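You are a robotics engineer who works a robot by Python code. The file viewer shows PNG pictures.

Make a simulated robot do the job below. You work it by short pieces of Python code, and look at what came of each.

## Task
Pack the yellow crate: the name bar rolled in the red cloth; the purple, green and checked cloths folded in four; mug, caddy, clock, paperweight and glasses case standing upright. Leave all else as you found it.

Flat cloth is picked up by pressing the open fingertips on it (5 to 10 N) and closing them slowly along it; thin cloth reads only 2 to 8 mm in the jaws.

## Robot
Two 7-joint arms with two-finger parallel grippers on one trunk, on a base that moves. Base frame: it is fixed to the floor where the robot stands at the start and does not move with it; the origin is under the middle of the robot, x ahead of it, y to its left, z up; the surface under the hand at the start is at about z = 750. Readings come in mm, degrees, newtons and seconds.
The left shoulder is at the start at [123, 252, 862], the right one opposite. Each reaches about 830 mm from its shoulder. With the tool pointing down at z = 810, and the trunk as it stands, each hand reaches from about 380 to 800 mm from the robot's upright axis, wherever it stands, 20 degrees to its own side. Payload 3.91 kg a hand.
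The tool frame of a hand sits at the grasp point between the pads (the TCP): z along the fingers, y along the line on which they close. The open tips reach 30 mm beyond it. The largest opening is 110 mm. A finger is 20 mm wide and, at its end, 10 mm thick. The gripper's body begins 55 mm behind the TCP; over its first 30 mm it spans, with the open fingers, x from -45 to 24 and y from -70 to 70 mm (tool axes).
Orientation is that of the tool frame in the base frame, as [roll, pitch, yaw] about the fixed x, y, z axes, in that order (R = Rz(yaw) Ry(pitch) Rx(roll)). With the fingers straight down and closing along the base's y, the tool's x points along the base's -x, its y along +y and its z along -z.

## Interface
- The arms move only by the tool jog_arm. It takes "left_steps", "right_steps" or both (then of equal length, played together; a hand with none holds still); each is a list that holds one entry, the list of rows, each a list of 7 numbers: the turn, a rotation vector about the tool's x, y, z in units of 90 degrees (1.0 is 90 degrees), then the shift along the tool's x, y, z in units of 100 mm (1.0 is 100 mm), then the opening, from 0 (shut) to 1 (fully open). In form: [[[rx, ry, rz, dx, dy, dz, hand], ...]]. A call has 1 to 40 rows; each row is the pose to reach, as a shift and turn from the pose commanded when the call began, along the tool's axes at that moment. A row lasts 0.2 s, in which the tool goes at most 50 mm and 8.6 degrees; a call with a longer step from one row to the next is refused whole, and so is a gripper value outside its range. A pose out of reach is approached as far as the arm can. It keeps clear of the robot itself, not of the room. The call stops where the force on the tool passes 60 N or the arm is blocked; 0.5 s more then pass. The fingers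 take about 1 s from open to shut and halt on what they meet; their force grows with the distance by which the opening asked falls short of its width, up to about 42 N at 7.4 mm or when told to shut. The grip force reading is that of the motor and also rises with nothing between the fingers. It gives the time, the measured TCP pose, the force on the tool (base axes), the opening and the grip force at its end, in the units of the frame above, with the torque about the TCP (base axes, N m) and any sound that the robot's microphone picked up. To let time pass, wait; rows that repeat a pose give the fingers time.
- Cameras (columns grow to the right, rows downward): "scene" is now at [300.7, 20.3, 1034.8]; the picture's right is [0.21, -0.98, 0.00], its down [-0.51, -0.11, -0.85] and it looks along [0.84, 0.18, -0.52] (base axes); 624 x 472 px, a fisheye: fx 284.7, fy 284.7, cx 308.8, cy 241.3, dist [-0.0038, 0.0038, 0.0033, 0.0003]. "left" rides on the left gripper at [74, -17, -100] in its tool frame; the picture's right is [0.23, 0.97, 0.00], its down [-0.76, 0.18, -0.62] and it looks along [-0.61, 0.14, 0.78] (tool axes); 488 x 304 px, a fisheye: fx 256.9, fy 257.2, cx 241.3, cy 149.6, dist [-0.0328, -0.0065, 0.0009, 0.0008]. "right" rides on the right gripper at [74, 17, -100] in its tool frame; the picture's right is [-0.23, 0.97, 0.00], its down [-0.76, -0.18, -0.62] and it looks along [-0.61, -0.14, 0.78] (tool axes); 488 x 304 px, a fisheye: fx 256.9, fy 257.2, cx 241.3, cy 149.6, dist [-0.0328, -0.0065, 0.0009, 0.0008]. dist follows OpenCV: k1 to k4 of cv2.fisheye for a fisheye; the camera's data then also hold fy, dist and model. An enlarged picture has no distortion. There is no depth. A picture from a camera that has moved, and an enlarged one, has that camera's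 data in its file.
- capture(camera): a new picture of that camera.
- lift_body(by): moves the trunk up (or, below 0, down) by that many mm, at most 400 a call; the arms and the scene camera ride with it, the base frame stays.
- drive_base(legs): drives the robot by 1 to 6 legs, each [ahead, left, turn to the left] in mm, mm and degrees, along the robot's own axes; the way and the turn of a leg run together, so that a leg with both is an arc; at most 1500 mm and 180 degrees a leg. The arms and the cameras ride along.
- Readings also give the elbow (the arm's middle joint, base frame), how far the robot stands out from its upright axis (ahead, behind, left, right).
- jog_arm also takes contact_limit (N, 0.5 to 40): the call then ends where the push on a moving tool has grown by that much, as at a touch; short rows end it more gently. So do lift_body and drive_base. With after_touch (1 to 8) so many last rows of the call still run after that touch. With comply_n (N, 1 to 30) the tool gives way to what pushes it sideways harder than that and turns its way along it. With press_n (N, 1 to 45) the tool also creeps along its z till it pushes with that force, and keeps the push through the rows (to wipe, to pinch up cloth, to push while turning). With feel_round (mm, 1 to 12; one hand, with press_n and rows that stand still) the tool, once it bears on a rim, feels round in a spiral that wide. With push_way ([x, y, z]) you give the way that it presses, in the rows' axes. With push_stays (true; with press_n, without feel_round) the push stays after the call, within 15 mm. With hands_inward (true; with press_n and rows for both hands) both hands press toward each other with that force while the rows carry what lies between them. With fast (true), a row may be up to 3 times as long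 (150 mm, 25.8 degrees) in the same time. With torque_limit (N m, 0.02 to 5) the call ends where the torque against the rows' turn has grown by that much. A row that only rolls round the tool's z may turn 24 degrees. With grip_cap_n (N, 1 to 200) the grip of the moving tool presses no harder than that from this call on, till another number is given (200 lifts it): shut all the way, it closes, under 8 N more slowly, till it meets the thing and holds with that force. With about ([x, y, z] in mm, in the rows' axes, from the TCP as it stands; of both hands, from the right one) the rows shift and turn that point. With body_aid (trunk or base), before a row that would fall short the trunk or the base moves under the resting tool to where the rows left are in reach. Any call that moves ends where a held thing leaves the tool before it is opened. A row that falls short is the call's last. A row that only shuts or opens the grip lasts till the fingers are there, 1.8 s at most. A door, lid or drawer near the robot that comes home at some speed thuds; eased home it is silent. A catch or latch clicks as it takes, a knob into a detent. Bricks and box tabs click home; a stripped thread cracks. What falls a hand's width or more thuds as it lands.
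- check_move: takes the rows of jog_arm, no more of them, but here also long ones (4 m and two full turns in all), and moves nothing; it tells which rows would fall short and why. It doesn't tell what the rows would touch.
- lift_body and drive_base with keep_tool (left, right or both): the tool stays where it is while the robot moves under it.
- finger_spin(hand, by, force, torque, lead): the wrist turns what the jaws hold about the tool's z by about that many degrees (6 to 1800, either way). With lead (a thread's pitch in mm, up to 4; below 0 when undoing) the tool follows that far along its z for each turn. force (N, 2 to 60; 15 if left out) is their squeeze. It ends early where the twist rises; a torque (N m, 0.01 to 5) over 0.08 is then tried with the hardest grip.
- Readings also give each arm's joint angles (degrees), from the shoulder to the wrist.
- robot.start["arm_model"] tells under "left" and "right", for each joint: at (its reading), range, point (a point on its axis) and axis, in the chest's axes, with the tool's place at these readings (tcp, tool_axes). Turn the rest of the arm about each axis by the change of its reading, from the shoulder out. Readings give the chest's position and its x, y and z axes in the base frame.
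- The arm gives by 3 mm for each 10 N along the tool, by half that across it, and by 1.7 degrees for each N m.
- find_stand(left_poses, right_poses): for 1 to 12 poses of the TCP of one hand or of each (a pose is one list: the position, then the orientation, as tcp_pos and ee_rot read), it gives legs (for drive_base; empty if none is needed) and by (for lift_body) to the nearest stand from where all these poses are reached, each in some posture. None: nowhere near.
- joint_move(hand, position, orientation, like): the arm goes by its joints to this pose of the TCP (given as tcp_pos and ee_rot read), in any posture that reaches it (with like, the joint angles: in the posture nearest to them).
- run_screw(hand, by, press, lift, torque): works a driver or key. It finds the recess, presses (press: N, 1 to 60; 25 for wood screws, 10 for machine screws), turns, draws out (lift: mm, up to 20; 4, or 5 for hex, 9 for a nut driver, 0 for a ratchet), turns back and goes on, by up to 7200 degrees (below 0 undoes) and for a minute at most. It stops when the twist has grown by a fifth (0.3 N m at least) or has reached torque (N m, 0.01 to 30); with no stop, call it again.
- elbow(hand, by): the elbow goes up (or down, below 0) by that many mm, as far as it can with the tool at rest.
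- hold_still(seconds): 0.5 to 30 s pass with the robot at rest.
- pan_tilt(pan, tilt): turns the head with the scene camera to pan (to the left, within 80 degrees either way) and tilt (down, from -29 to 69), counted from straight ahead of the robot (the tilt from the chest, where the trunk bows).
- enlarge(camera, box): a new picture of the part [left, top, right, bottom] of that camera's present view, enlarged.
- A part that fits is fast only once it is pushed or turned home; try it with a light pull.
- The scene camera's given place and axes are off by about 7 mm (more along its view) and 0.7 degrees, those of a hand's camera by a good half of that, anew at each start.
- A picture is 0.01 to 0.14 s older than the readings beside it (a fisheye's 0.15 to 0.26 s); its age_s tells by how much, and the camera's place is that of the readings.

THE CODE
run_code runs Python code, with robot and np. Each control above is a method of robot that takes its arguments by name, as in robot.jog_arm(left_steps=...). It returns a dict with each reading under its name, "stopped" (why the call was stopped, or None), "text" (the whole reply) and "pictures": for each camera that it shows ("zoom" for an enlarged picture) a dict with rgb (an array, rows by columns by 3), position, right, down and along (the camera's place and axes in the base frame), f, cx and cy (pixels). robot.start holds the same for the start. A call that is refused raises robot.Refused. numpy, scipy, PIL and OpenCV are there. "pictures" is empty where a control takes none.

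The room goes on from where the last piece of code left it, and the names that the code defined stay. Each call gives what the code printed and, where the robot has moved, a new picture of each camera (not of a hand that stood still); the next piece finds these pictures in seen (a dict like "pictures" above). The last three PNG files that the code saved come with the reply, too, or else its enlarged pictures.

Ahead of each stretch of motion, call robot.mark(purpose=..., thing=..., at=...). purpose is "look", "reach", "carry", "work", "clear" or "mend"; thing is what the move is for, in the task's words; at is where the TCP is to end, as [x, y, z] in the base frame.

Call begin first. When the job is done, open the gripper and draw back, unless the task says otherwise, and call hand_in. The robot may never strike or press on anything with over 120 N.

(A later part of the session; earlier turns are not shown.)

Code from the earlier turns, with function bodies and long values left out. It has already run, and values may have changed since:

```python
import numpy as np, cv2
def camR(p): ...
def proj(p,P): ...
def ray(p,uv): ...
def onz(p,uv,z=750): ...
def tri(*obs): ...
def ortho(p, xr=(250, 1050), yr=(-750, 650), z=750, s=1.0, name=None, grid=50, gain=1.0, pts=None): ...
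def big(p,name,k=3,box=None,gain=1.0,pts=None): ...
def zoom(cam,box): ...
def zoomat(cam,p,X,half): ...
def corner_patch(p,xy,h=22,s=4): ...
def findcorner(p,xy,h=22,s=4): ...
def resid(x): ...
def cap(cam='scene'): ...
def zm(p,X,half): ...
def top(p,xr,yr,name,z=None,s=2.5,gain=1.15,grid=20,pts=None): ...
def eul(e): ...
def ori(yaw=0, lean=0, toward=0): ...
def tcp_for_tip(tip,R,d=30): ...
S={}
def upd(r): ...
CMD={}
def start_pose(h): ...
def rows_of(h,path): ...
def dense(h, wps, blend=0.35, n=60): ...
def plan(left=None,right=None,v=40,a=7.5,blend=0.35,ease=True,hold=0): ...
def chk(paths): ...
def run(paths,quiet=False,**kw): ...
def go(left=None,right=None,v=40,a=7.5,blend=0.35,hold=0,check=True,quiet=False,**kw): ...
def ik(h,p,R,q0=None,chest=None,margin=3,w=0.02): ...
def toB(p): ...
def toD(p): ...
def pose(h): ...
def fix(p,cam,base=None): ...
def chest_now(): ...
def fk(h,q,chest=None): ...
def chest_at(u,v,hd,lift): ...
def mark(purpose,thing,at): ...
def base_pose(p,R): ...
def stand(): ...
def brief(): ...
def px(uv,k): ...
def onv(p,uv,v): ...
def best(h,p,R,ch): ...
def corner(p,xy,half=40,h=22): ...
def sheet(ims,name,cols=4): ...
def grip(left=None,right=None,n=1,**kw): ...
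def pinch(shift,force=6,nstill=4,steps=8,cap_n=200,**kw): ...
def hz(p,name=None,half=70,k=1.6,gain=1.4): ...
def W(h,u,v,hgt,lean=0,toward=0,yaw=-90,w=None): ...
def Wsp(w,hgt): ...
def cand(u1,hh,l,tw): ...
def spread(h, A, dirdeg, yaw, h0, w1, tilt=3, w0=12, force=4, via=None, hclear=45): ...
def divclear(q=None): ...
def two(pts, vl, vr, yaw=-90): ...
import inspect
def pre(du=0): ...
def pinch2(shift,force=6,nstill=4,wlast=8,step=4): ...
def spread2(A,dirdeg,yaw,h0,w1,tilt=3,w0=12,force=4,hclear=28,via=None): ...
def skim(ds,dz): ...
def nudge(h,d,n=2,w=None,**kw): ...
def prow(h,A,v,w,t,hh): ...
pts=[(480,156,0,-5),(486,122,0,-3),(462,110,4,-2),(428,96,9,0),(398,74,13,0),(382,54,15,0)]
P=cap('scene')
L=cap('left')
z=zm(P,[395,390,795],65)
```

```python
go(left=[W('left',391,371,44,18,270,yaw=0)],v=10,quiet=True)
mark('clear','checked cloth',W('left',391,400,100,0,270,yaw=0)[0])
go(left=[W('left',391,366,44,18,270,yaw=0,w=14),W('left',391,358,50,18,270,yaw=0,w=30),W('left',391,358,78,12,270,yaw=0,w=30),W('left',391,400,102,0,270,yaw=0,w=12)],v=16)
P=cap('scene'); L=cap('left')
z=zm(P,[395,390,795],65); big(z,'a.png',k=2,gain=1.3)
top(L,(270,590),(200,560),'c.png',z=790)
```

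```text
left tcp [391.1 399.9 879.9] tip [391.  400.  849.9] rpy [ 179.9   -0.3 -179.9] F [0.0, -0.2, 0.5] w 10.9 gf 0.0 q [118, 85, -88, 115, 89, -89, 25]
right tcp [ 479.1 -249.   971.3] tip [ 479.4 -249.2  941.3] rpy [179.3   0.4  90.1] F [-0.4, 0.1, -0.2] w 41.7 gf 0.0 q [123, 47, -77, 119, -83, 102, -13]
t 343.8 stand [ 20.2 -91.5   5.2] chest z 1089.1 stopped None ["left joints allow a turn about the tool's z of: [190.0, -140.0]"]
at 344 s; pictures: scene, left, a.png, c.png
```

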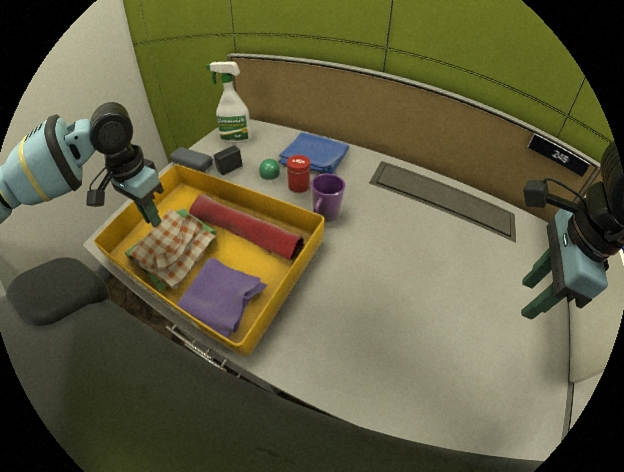

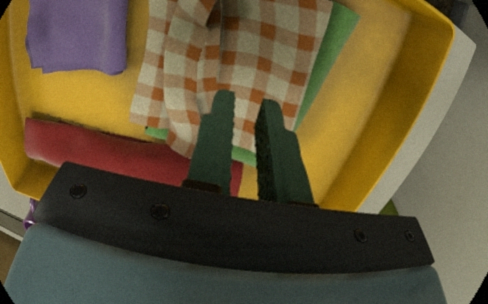

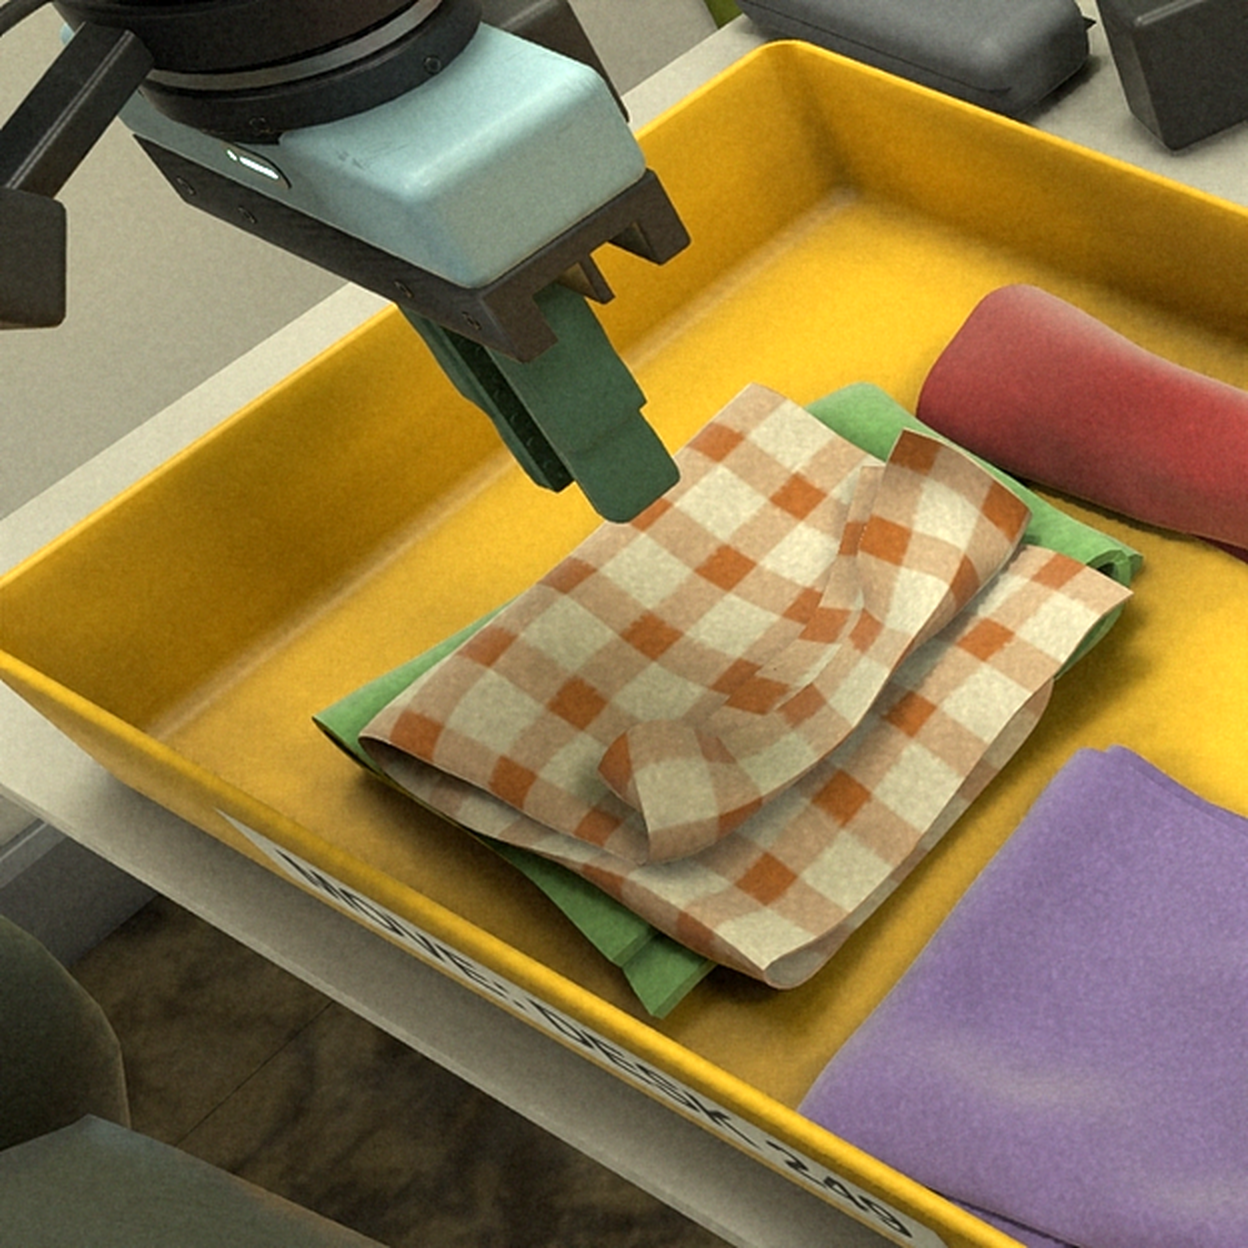

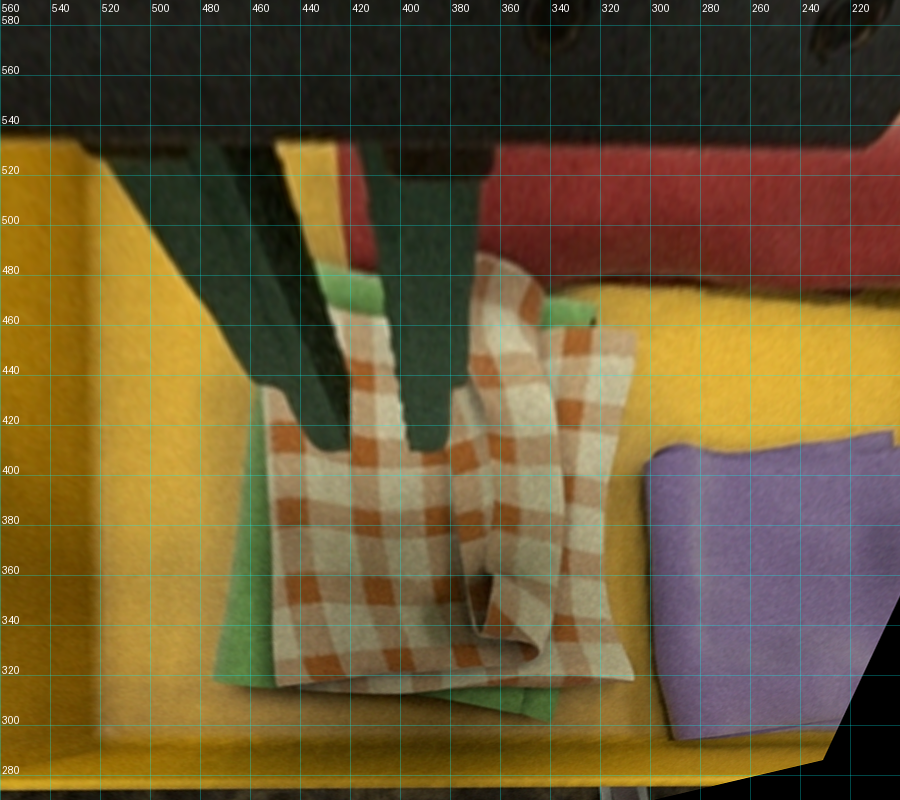

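```python
mark('work','checked cloth',W('left',394,357,20,yaw=0)[0])
Wp=lambda hg: W('left',394,403-4.5,hg,2.5,90,yaw=0,w=9)
go(left=[Wp(60),Wp(36)],v=26,quiet=True)
go(left=[Wp(10)],v=4,contact_limit=3,quiet=True)
p,R=pose('left'); print('touch',(p+R.apply([0,0,30])).round(1),S['left_ft_force'],S['stopped'])
ay=R.apply([0,1,0]); ay=ay*np.sign(-ay[1])
rows=[(p+ay*(w-9)/2,R,w) for w in np.linspace(9,96,14)]
run({'left':rows+[rows[-1]]},press_n=4); print(S['left_torque'])
P=cap('scene'); L=cap('left')
z=zm(P,[395,380,790],65); big(z,'a.png',k=2,gain=1.3)
big(L,'b.png',k=2.5,gain=1.2)
```

```text
touch [393.5 398.4 776.1] [-0.2, -0.3, 2.9] stopped in row 5 (left hand): the force on the tool changed by as much as was asked; the commanded pose now lies on the row's line, as far along as the tool got
left tcp [394.  356.5 806.2] tip [393.8 355.3 776.2] rpy [-177.8   -0.4  180. ] F [-0.2, 1.5, 3.5] w 96.7 gf 0.7 q [108, 80, -91, 117, 84, -78, 32]
right tcp [ 479.  -249.   971.4] tip [ 479.3 -249.2  941.4] rpy [179.3   0.4  90.1] F [-0.3, 0.1, -0.2] w 41.7 gf 0.1 q [123, 47, -77, 119, -83, 102, -13]
t 349.9 stand [ 20.2 -91.5   5.2] chest z 1089.1 stopped None ["left joints allow a turn about the tool's z of: [200.0, -140.0]"]
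[0.18, -0.04, 0.01]
at 350 s; pictures: scene, left, a.png, b.png
```

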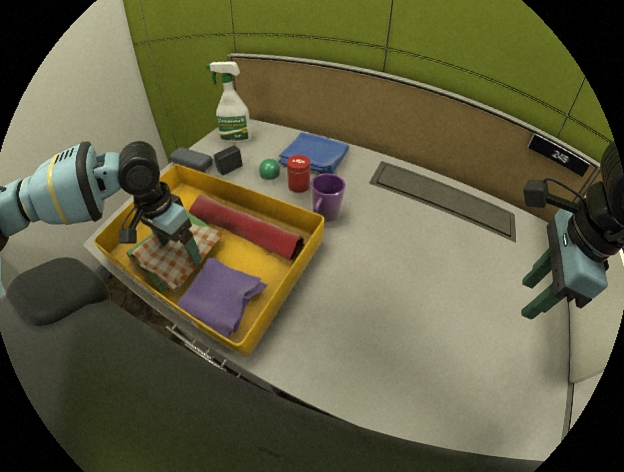

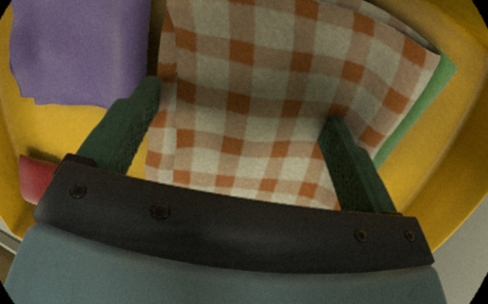

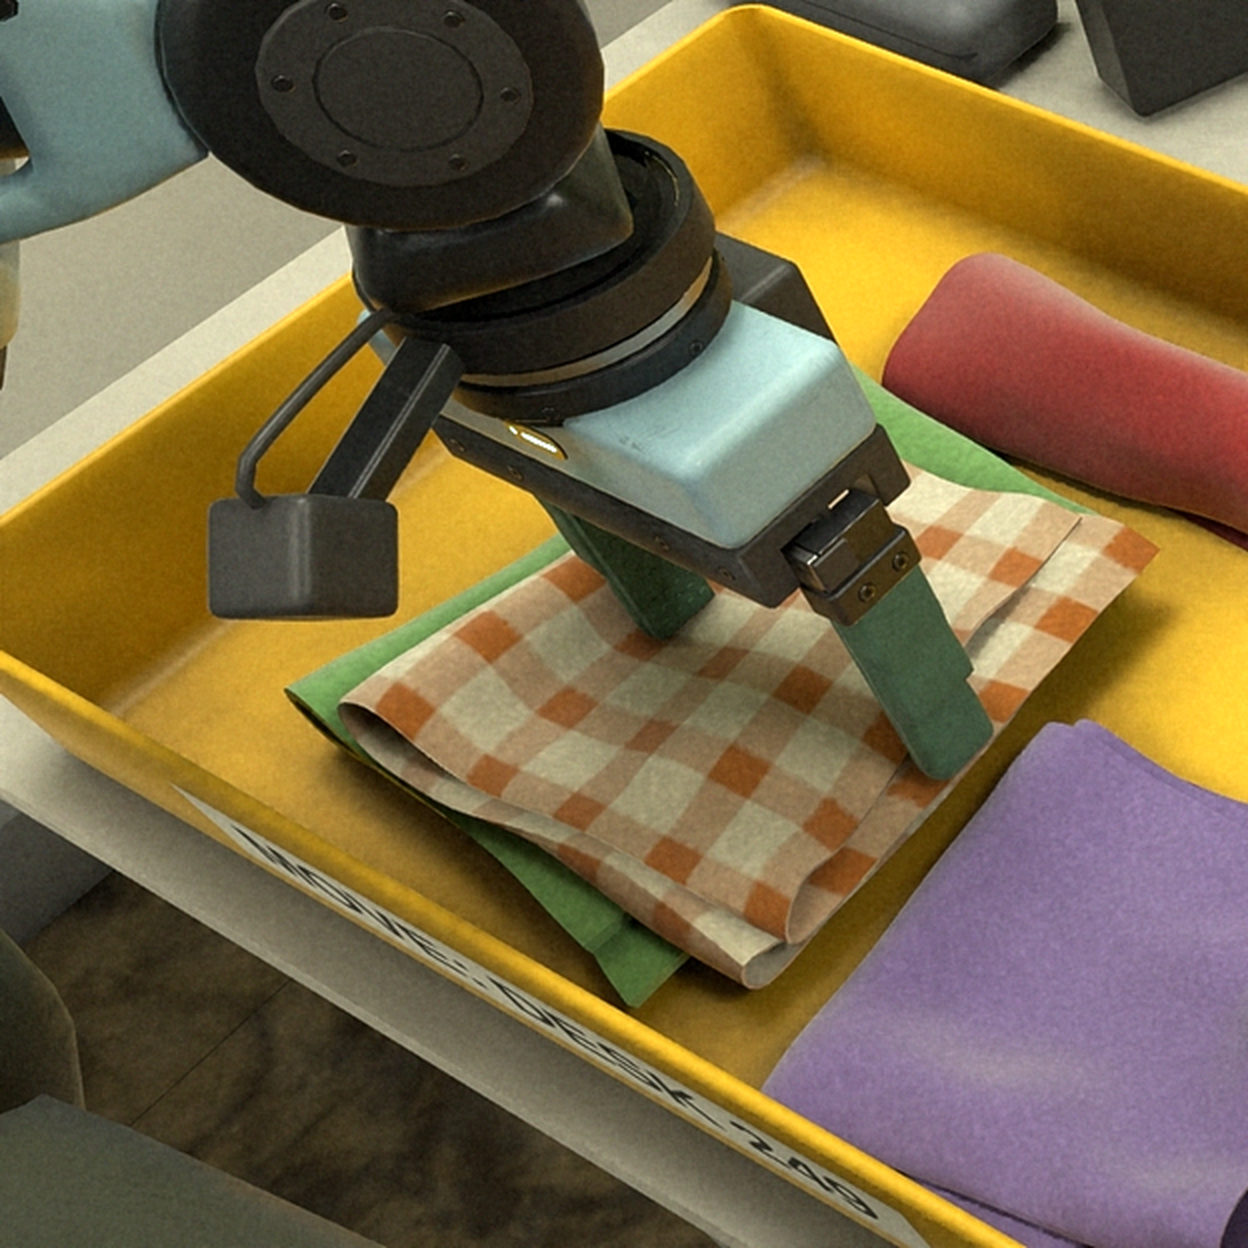

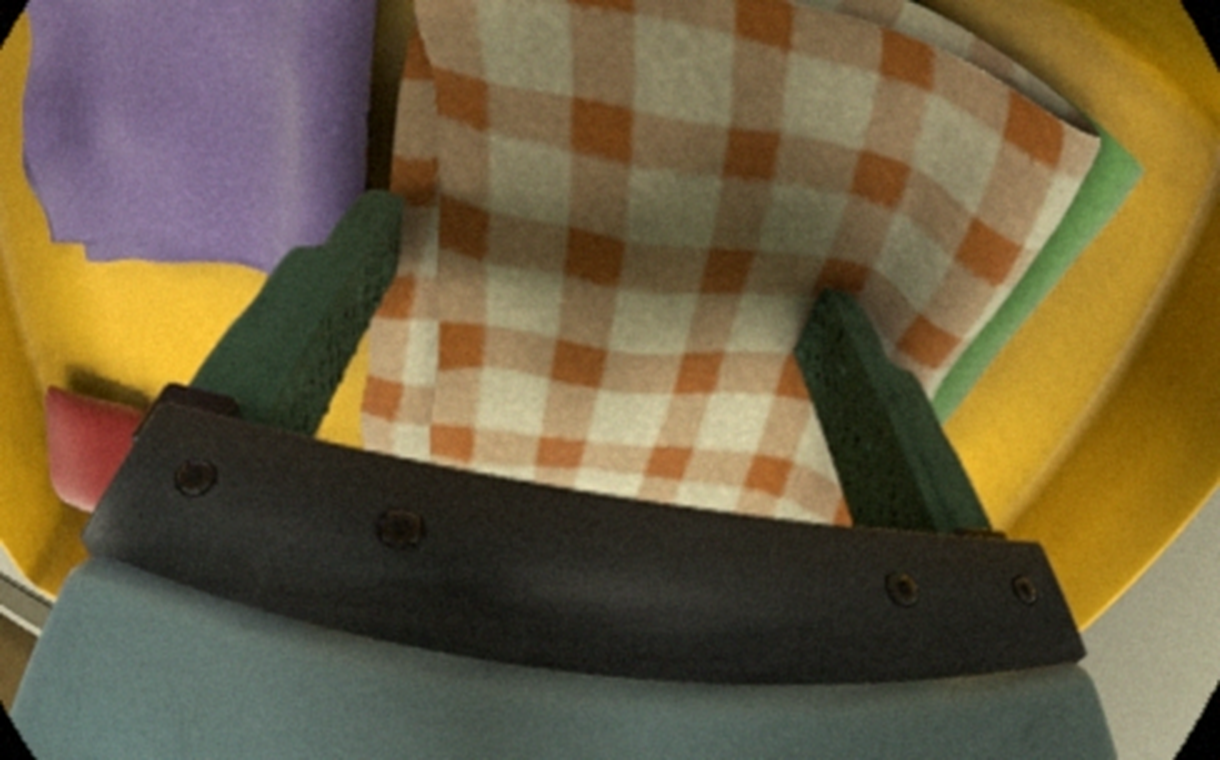

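```python
mark('clear','checked cloth',W('left',500,200,215,10,180,yaw=0)[0])
CMD.clear()
go(left=[W('left',394,355,62,2,90,yaw=0,w=97),W('left',420,320,150,3,180,yaw=0,w=104),W('left',500,200,215,10,180,yaw=0,w=108)],v=40)
P=cap('scene'); L=cap('left')
big(P,'a.png',k=3); big(L,'b.png',k=3)
```

```text
left tcp [493.8 200.1 996. ] tip [499.  200.  966.5] rpy [-179.8   10.  -179.8] F [0.0, 0.4, 0.9] w 107.6 gf 0.1 q [127, 52, -79, 113, 91, -97, 55]
right tcp [ 478.9 -248.8  971.5] tip [ 479.3 -249.   941.5] rpy [179.3   0.4  90.1] F [-0.4, 0.0, -0.2] w 41.7 gf 0.1 q [123, 47, -77, 119, -83, 102, -13]
t 352.4 stand [ 20.2 -91.5   5.2] chest z 1089.3 stopped None ["left joints allow a turn about the tool's z of: [220.0, -110.0]"]
at 352 s; pictures: scene, left, a.png, b.png
```

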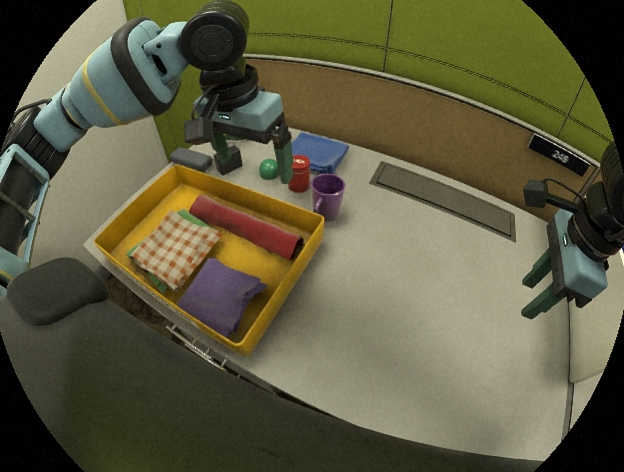

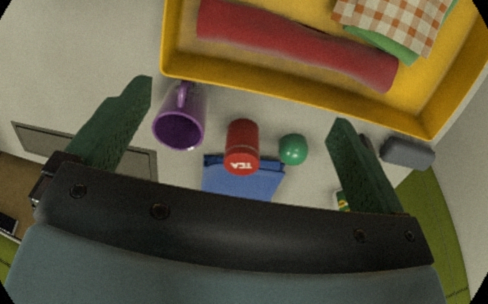

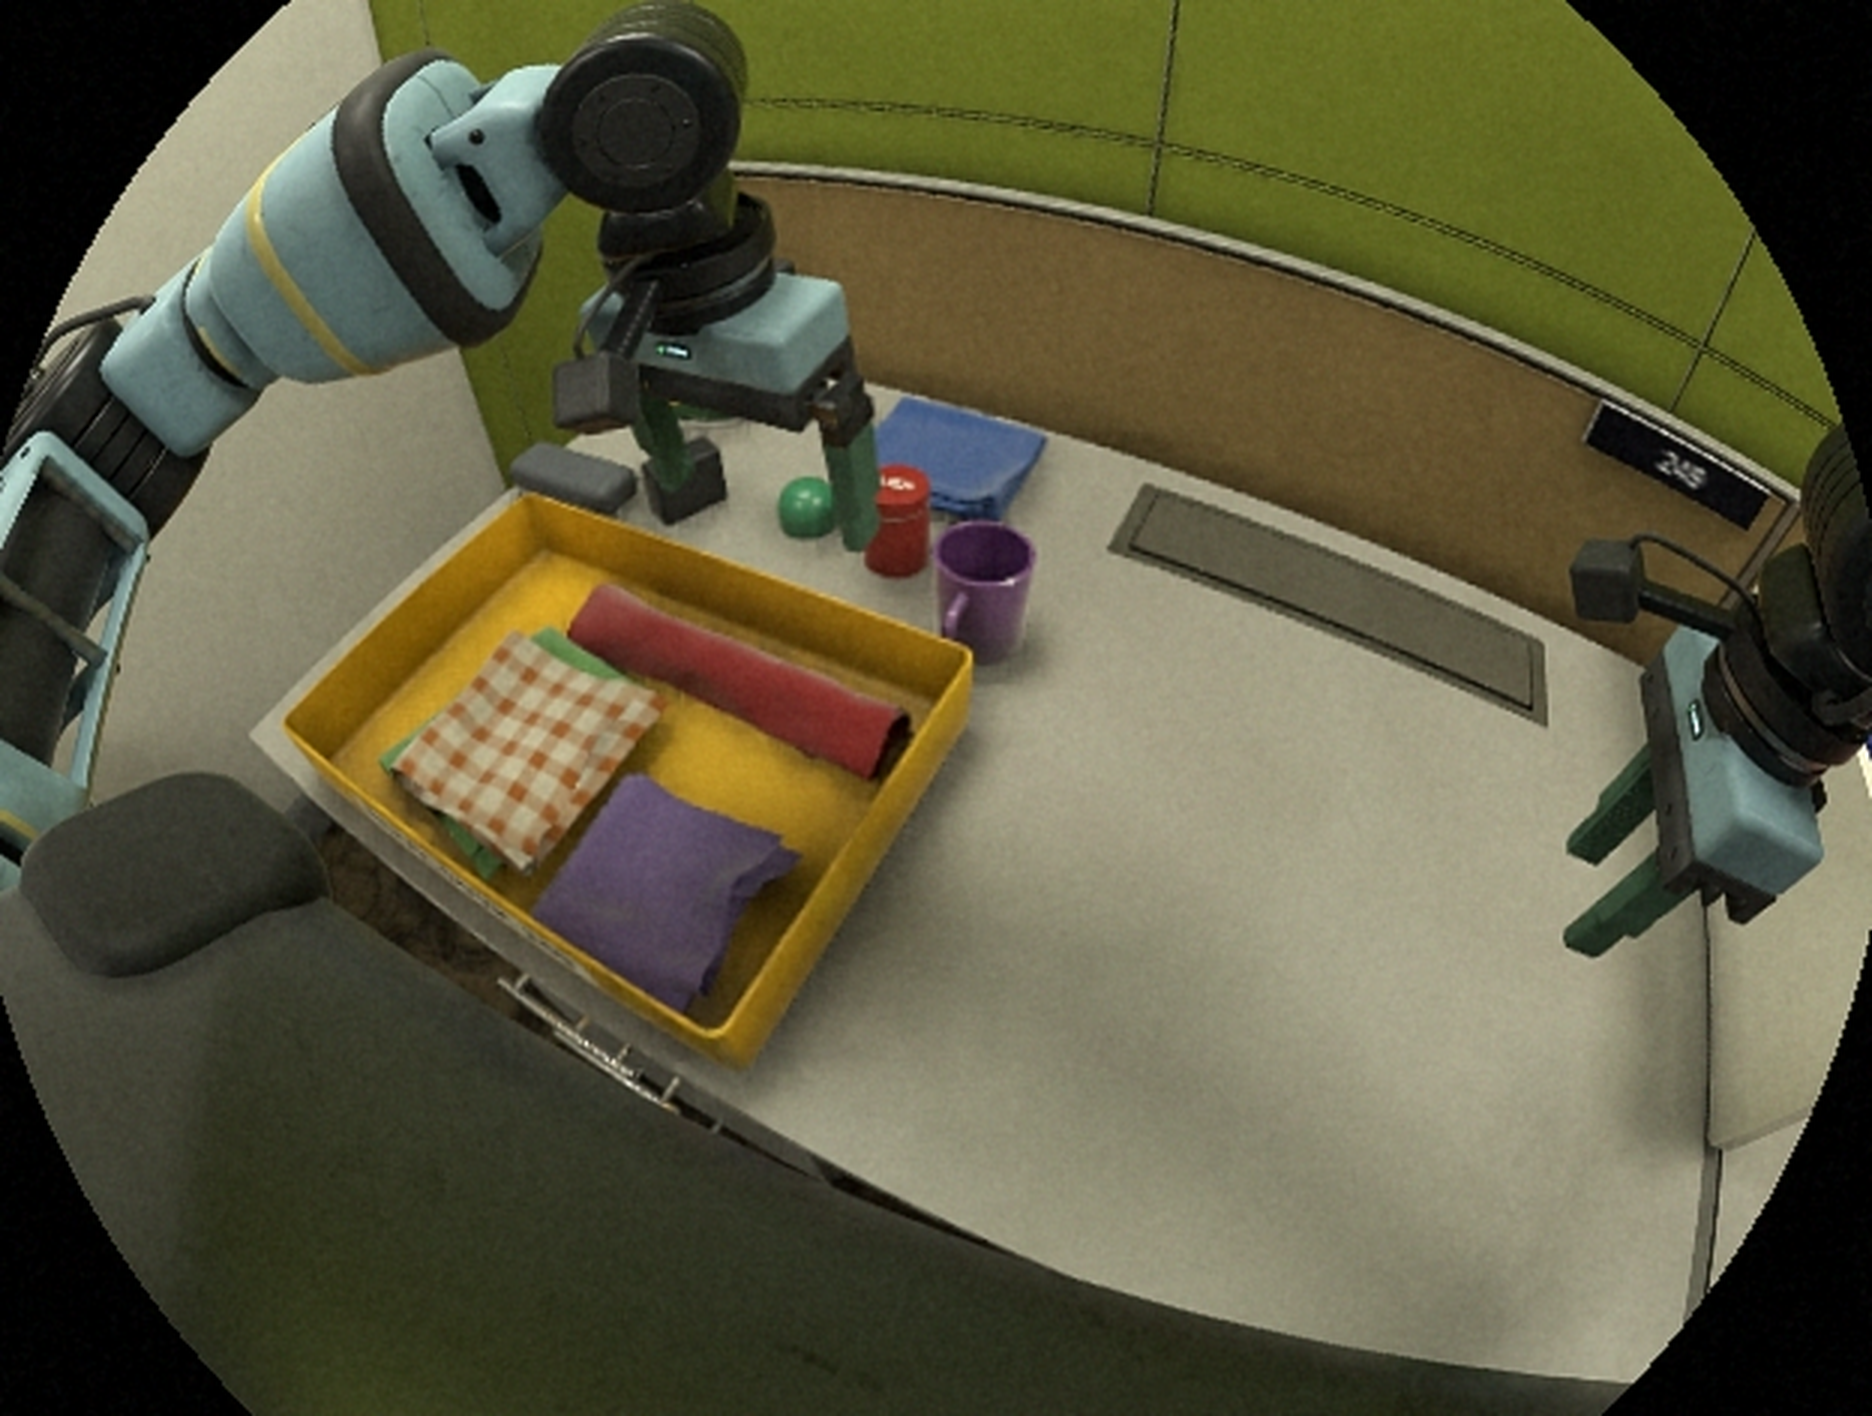

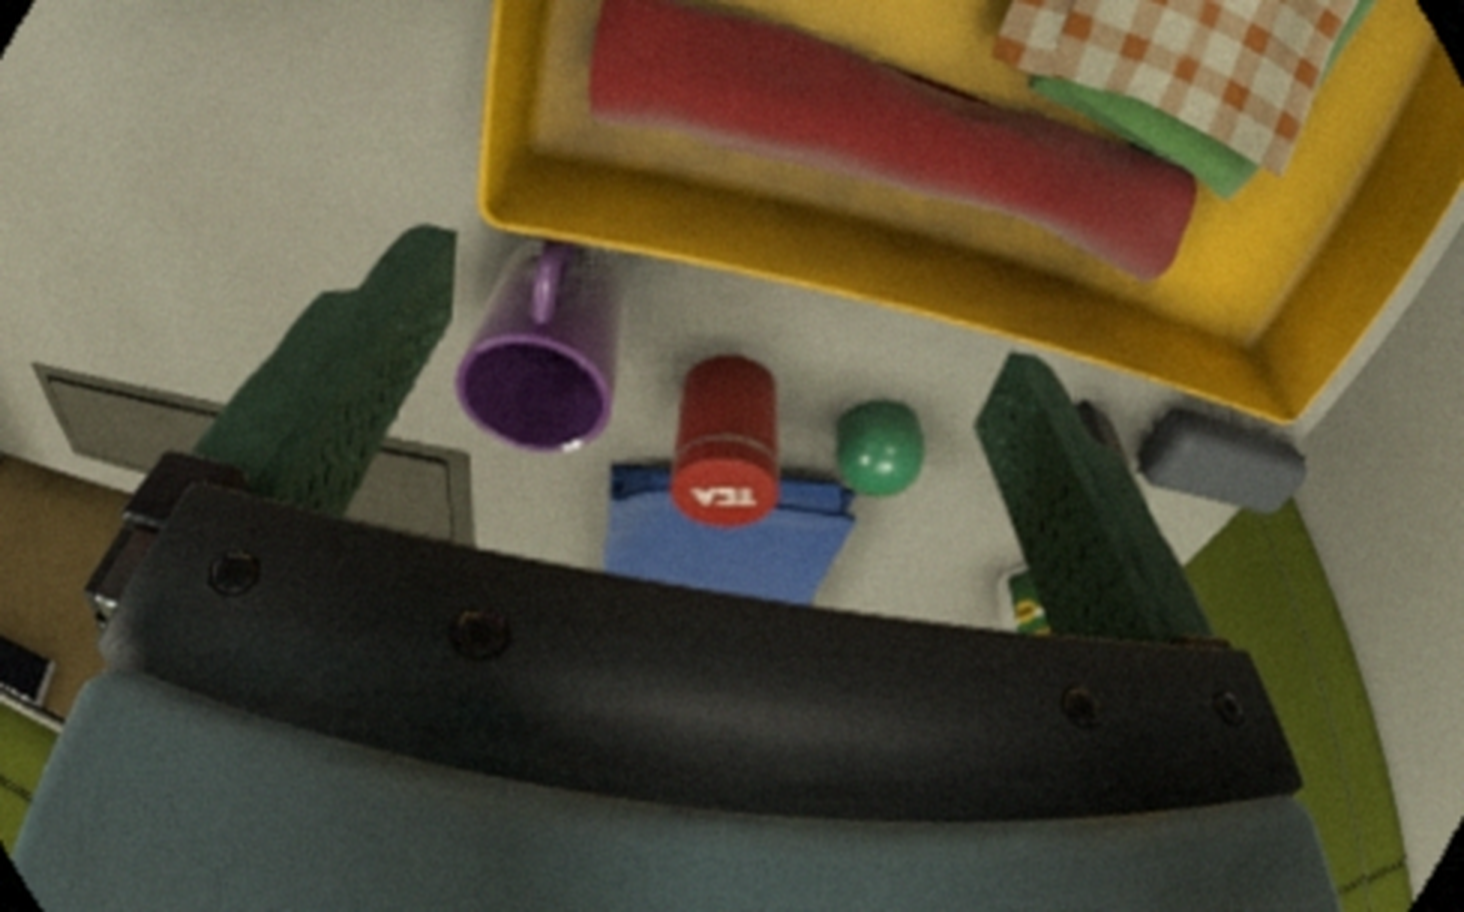

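```python
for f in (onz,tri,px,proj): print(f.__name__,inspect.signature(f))
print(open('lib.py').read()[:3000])
zs=zm(P,[695,245,790],42); big(zs,'a.png',k=2,gain=1.2)
zl=zm(L,[690,235,790],85); big(zl,'b.png',k=2.4,gain=1.2)
zw=zm(P,[450,800,0],45); big(zw,'c.png',k=1.5,gain=1.5)
print(zs['rgb'].shape,zl['rgb'].shape,zw['rgb'].shape)
```

```text
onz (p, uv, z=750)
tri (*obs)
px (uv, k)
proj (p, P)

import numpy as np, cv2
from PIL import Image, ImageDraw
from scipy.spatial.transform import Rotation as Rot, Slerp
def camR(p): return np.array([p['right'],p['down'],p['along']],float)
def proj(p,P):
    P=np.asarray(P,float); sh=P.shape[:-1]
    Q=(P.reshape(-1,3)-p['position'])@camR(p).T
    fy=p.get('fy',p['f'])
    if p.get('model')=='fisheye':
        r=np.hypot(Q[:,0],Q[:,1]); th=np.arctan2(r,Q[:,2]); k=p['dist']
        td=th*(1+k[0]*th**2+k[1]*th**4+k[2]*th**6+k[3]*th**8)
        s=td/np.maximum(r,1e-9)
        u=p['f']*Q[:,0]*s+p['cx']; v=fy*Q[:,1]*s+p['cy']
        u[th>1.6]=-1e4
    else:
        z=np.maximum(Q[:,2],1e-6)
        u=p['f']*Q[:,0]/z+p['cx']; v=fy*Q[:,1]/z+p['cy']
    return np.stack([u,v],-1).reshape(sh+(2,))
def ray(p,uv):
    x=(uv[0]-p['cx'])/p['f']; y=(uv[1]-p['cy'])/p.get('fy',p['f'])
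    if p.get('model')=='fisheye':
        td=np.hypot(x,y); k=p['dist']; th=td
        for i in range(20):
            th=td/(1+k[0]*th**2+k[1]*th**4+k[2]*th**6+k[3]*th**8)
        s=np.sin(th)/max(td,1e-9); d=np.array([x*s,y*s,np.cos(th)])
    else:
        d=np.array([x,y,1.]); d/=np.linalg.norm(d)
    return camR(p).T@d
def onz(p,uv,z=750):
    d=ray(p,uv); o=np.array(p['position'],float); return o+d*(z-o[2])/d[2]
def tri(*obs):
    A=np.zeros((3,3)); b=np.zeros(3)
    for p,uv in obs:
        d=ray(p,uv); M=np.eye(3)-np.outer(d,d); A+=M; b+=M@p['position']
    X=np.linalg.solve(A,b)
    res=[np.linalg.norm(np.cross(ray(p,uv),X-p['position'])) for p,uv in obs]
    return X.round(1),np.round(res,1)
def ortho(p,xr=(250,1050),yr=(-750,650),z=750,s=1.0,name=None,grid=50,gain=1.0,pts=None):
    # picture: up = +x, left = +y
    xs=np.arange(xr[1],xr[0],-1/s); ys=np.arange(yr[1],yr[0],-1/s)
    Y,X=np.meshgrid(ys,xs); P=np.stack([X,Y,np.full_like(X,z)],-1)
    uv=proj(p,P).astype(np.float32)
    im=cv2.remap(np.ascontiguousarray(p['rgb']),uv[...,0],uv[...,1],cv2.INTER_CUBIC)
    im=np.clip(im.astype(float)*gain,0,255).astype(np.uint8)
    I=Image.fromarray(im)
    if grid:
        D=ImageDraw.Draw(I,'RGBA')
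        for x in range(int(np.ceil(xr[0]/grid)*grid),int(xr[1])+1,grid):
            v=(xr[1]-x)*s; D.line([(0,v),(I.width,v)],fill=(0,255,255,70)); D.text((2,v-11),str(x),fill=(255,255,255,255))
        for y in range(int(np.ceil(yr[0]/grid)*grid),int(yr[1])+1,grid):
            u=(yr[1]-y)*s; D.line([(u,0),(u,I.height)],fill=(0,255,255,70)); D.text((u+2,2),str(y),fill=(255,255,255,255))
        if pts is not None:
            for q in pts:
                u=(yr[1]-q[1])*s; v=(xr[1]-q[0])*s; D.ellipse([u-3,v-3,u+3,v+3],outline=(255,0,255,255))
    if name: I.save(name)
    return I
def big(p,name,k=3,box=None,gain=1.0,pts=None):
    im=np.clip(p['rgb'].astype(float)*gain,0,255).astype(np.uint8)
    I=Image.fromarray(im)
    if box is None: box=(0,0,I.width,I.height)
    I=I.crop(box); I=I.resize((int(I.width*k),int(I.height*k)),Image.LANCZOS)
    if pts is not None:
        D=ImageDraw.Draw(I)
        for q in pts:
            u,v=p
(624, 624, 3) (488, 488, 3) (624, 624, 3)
at 352 s; pictures: a.png, b.png, c.png
```

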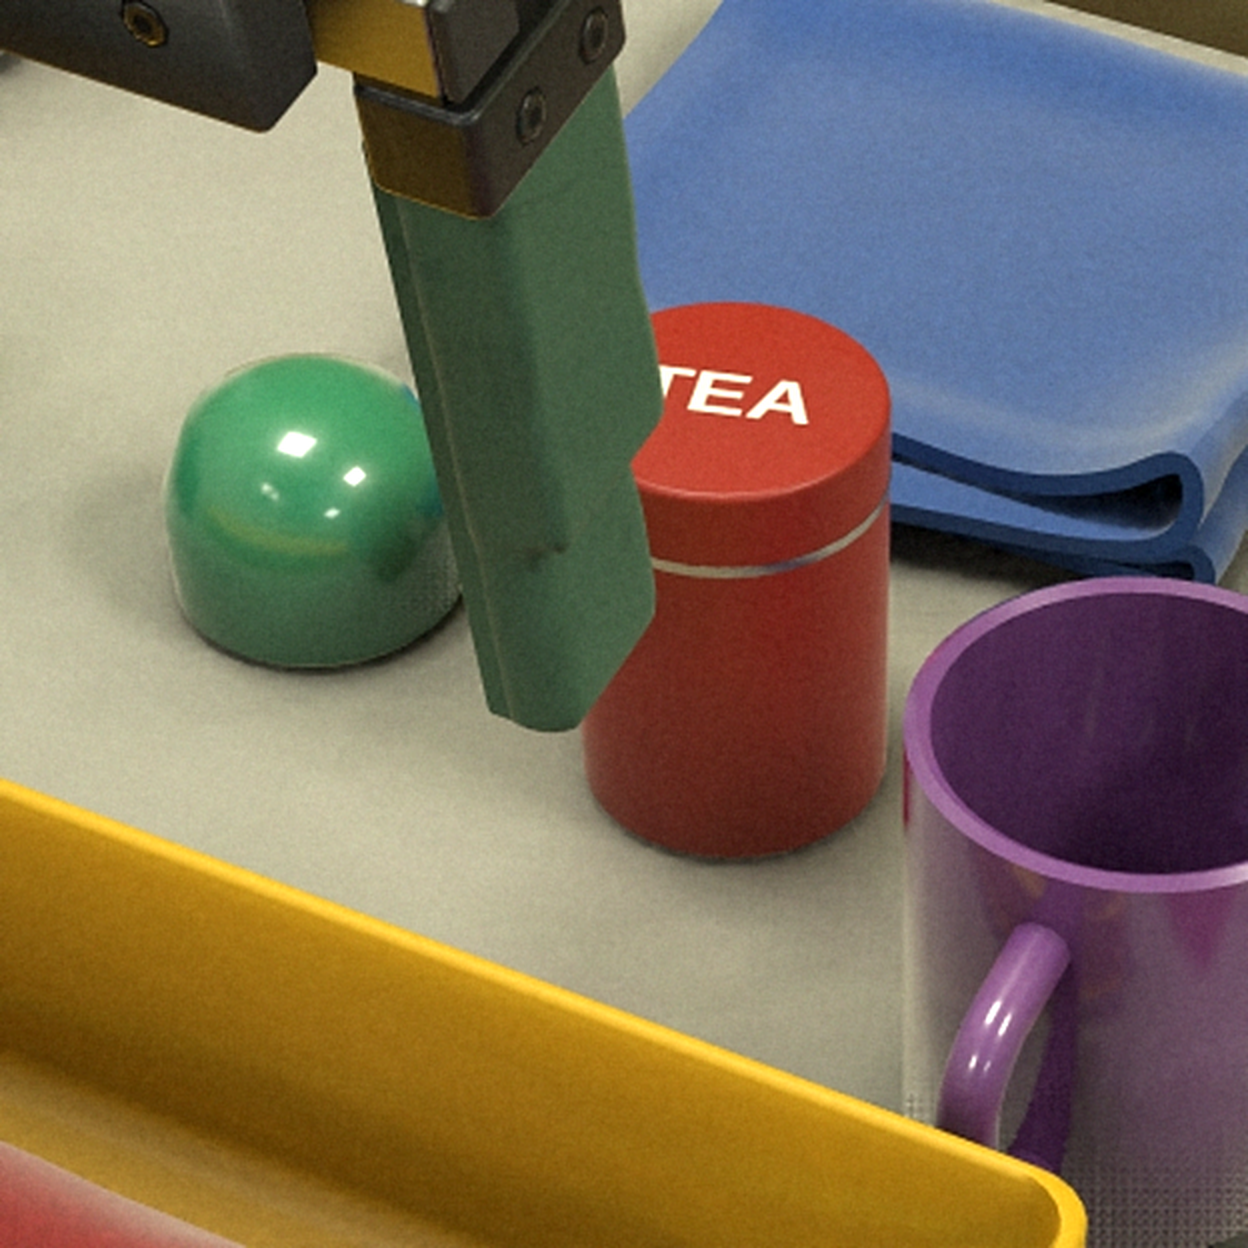

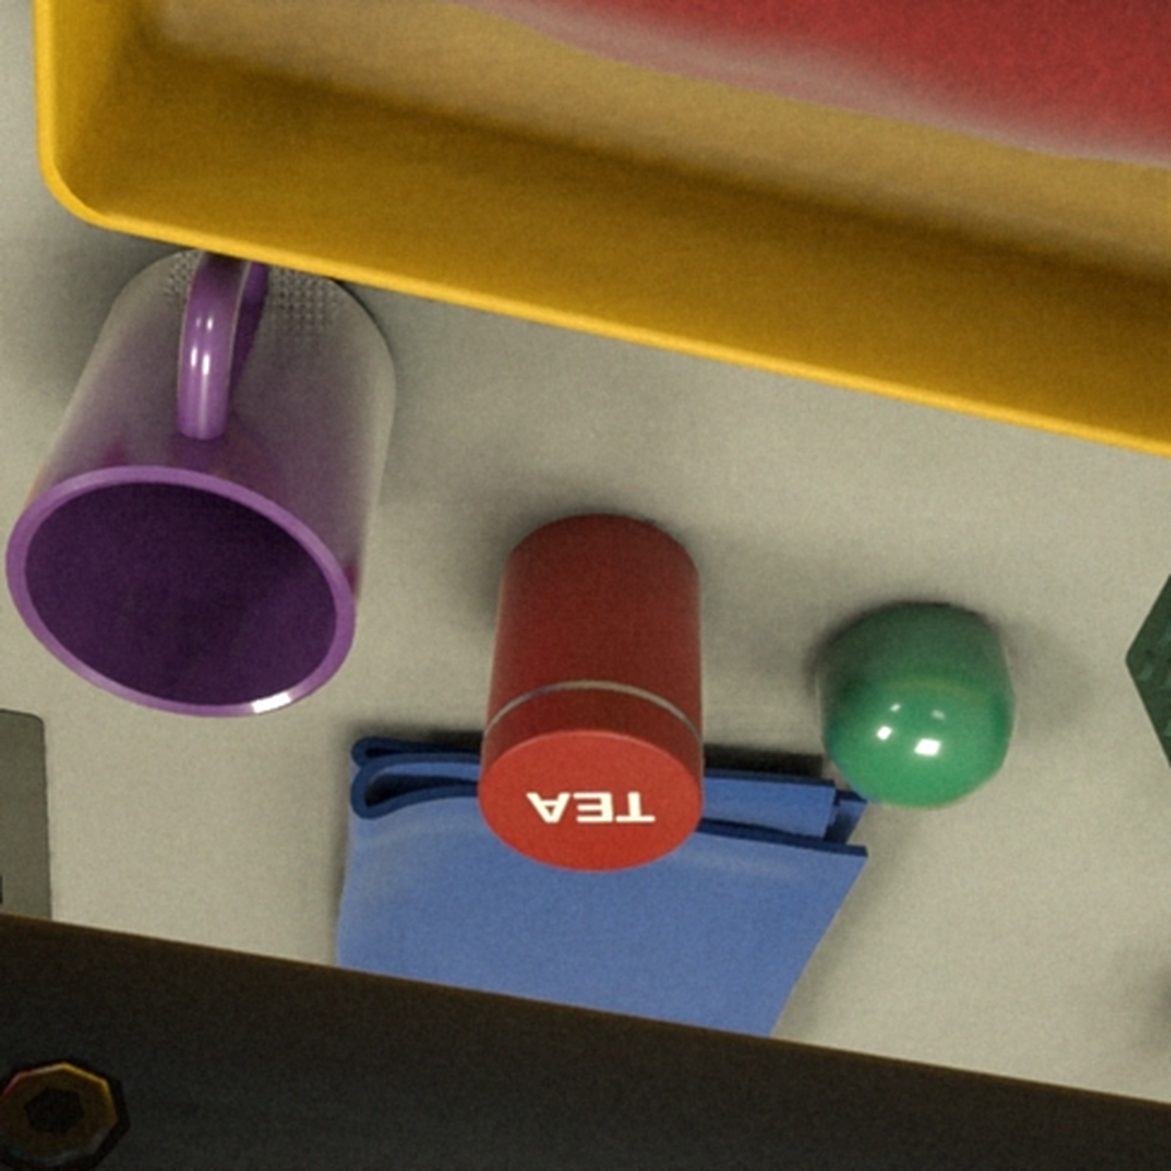

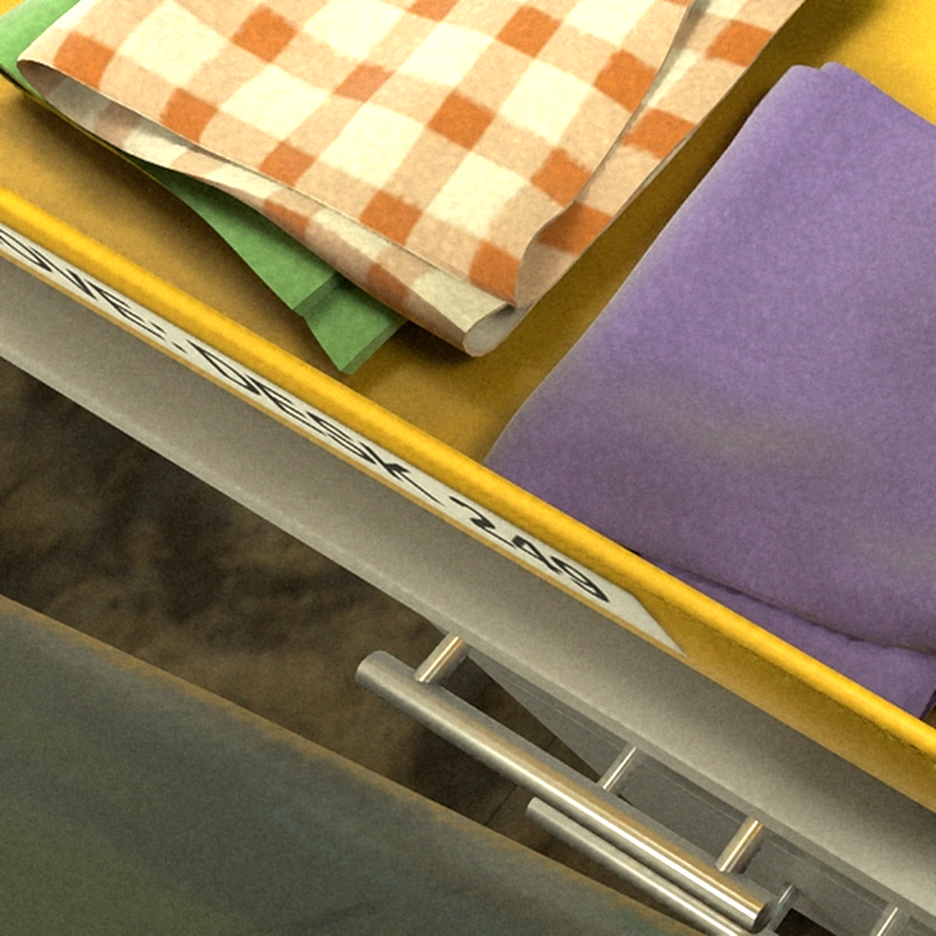

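```python
def circ(p,pts,k,z):
    Q=np.array([onz(p,px(q,k),z)[:2] for q in pts]); A=np.c_[2*Q,np.ones(len(Q))]; s=np.linalg.lstsq(A,(Q**2).sum(1),rcond=None)[0]
    r=np.sqrt(s[2]+s[0]**2+s[1]**2); return np.round([s[0],s[1],2*r],1)
print('caddy base L',circ(zl,[(502,575),(530,537),(600,514),(660,529),(695,567)],2.4,751),'S',circ(zs,[(586,770),(630,828),(735,857),(830,833),(884,765)],2,753))
for z in(826,830,834,838): print('caddy top',z,circ(zl,[(479,795),(520,746),(592,729),(665,748),(702,805),(660,855),(592,870),(515,850)],2.4,z-2),circ(zs,[(735,301),(840,328),(891,400),(840,468),(735,494),(660,484)],2,z))
print('pw base L',circ(zl,[(822,660),(860,618),(925,602),(975,614),(1000,645)],2.4,751),'S',circ(zs,[(178,600),(230,652),(310,668),(400,648),(455,605)],2,753))
for z in(830,835,840,845): print('mug rim',z,circ(zl,[(7,560),(50,487),(150,464),(270,501),(355,610),(310,695),(210,717),(70,670)],2.4,z-2),circ(zs,[(903,730),(960,630),(1130,576),(1240,594),(960,840),(1060,884),(1160,892)],2,z))
print('mug base',circ(zl,[(115,305),(150,268),(195,249),(345,285),(380,325),(395,375)],2.4,751))
print('rim far',[onz(zl,px(q,2.4),823).round(1) for q in[(120,220),(600,326),(1160,446),(45,100)]])
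print('floor far',[onz(zl,px(q,2.4),756).round(1) for q in[(190,55),(600,150),(1160,280)]])
zw=zm(P,onz(P,(107,275),0),22); big(zw,'c.png',k=1.5,gain=1.6)
print(onz(P,(110,278),0),onz(P,(120,275),0))
```

```text
caddy base L [719.  242.7  57. ] S [717.9 241.6  55.7]
caddy top 826 [725.8 244.2  58.3] [725.9 244.9  55.3]
caddy top 830 [720.8 243.2  57.4] [721.  242.1  54.8]
caddy top 834 [715.9 242.2  56.5] [716.  239.3  54.3]
caddy top 838 [710.9 241.2  55.6] [711.1 236.5  53.7]
pw base L [725.2 339.7  53.4] S [727.5 338.8  56.3]
mug rim 830 [675.  137.7  78.7] [674.  142.5  76.4]
mug rim 835 [669.7 138.5  77.2] [668.5 140.3  75.4]
mug rim 840 [664.4 139.4  75.6] [662.9 138.   74.5]
mug rim 845 [659.1 140.2  74.1] [657.4 135.8  73.6]
mug base [667.1 139.5  72.7]
rim far [array([582.7, 121.7, 823. ]), array([582.7, 212.8, 823. ]), array([581.9, 329.3, 823. ]), array([562. , 108.7, 823. ])]
floor far [array([584.1, 120.7, 756. ]), array([583.7, 210.5, 756. ]), array([583.1, 344.2, 756. ])]
[ 306.2 1327.1    0. ] [ 361.3 1276.2    0. ]
at 352 s; pictures: c.png
```

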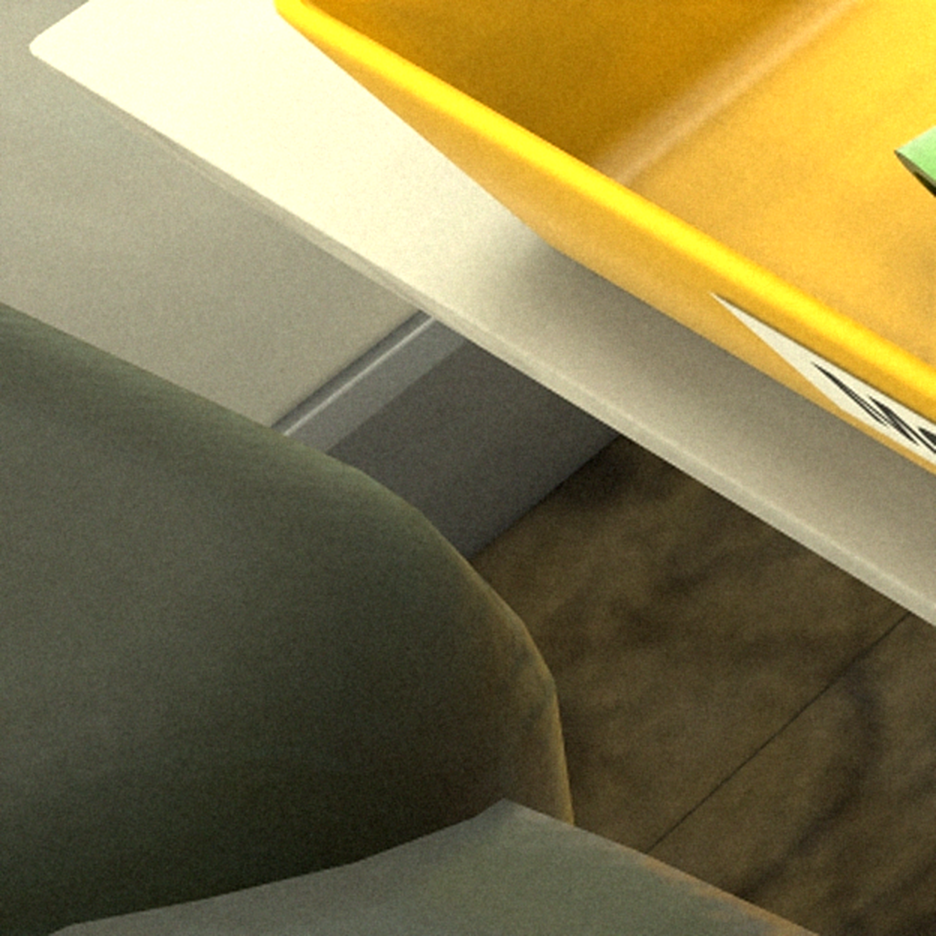

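```python
mark('reach','mug',W('left',666,139,55,yaw=0)[0])
go(left=[W('left',620,150,175,4,180,yaw=0,w=102),W('left',665,139,112,yaw=0,w=100)],v=40)
P=cap('scene'); L=cap('left')
top(L,(590,740),(70,210),'a.png',z=751+85,s=6,grid=10)
big(L,'b.png',k=2.5)
```

```text
left tcp [663.4 138.6 893.8] tip [663.4 138.4 863.8] rpy [-179.6    0.1  179.9] F [-0.2, 0.1, 0.8] w 99.5 gf 0.0 q [119, 19, -85, 56, 86, -92, 32]
right tcp [ 479.1 -248.9  971.4] tip [ 479.4 -249.1  941.4] rpy [179.3   0.4  90.1] F [-0.3, -0.2, -0.1] w 41.7 gf 0.1 q [123, 47, -77, 119, -83, 102, -13]
t 354.3 stand [ 20.2 -91.5   5.2] chest z 1089.9 stopped None ["left joints allow a turn about the tool's z of: [200.0, -140.0]"]
at 354 s; pictures: scene, left, a.png, b.png
```

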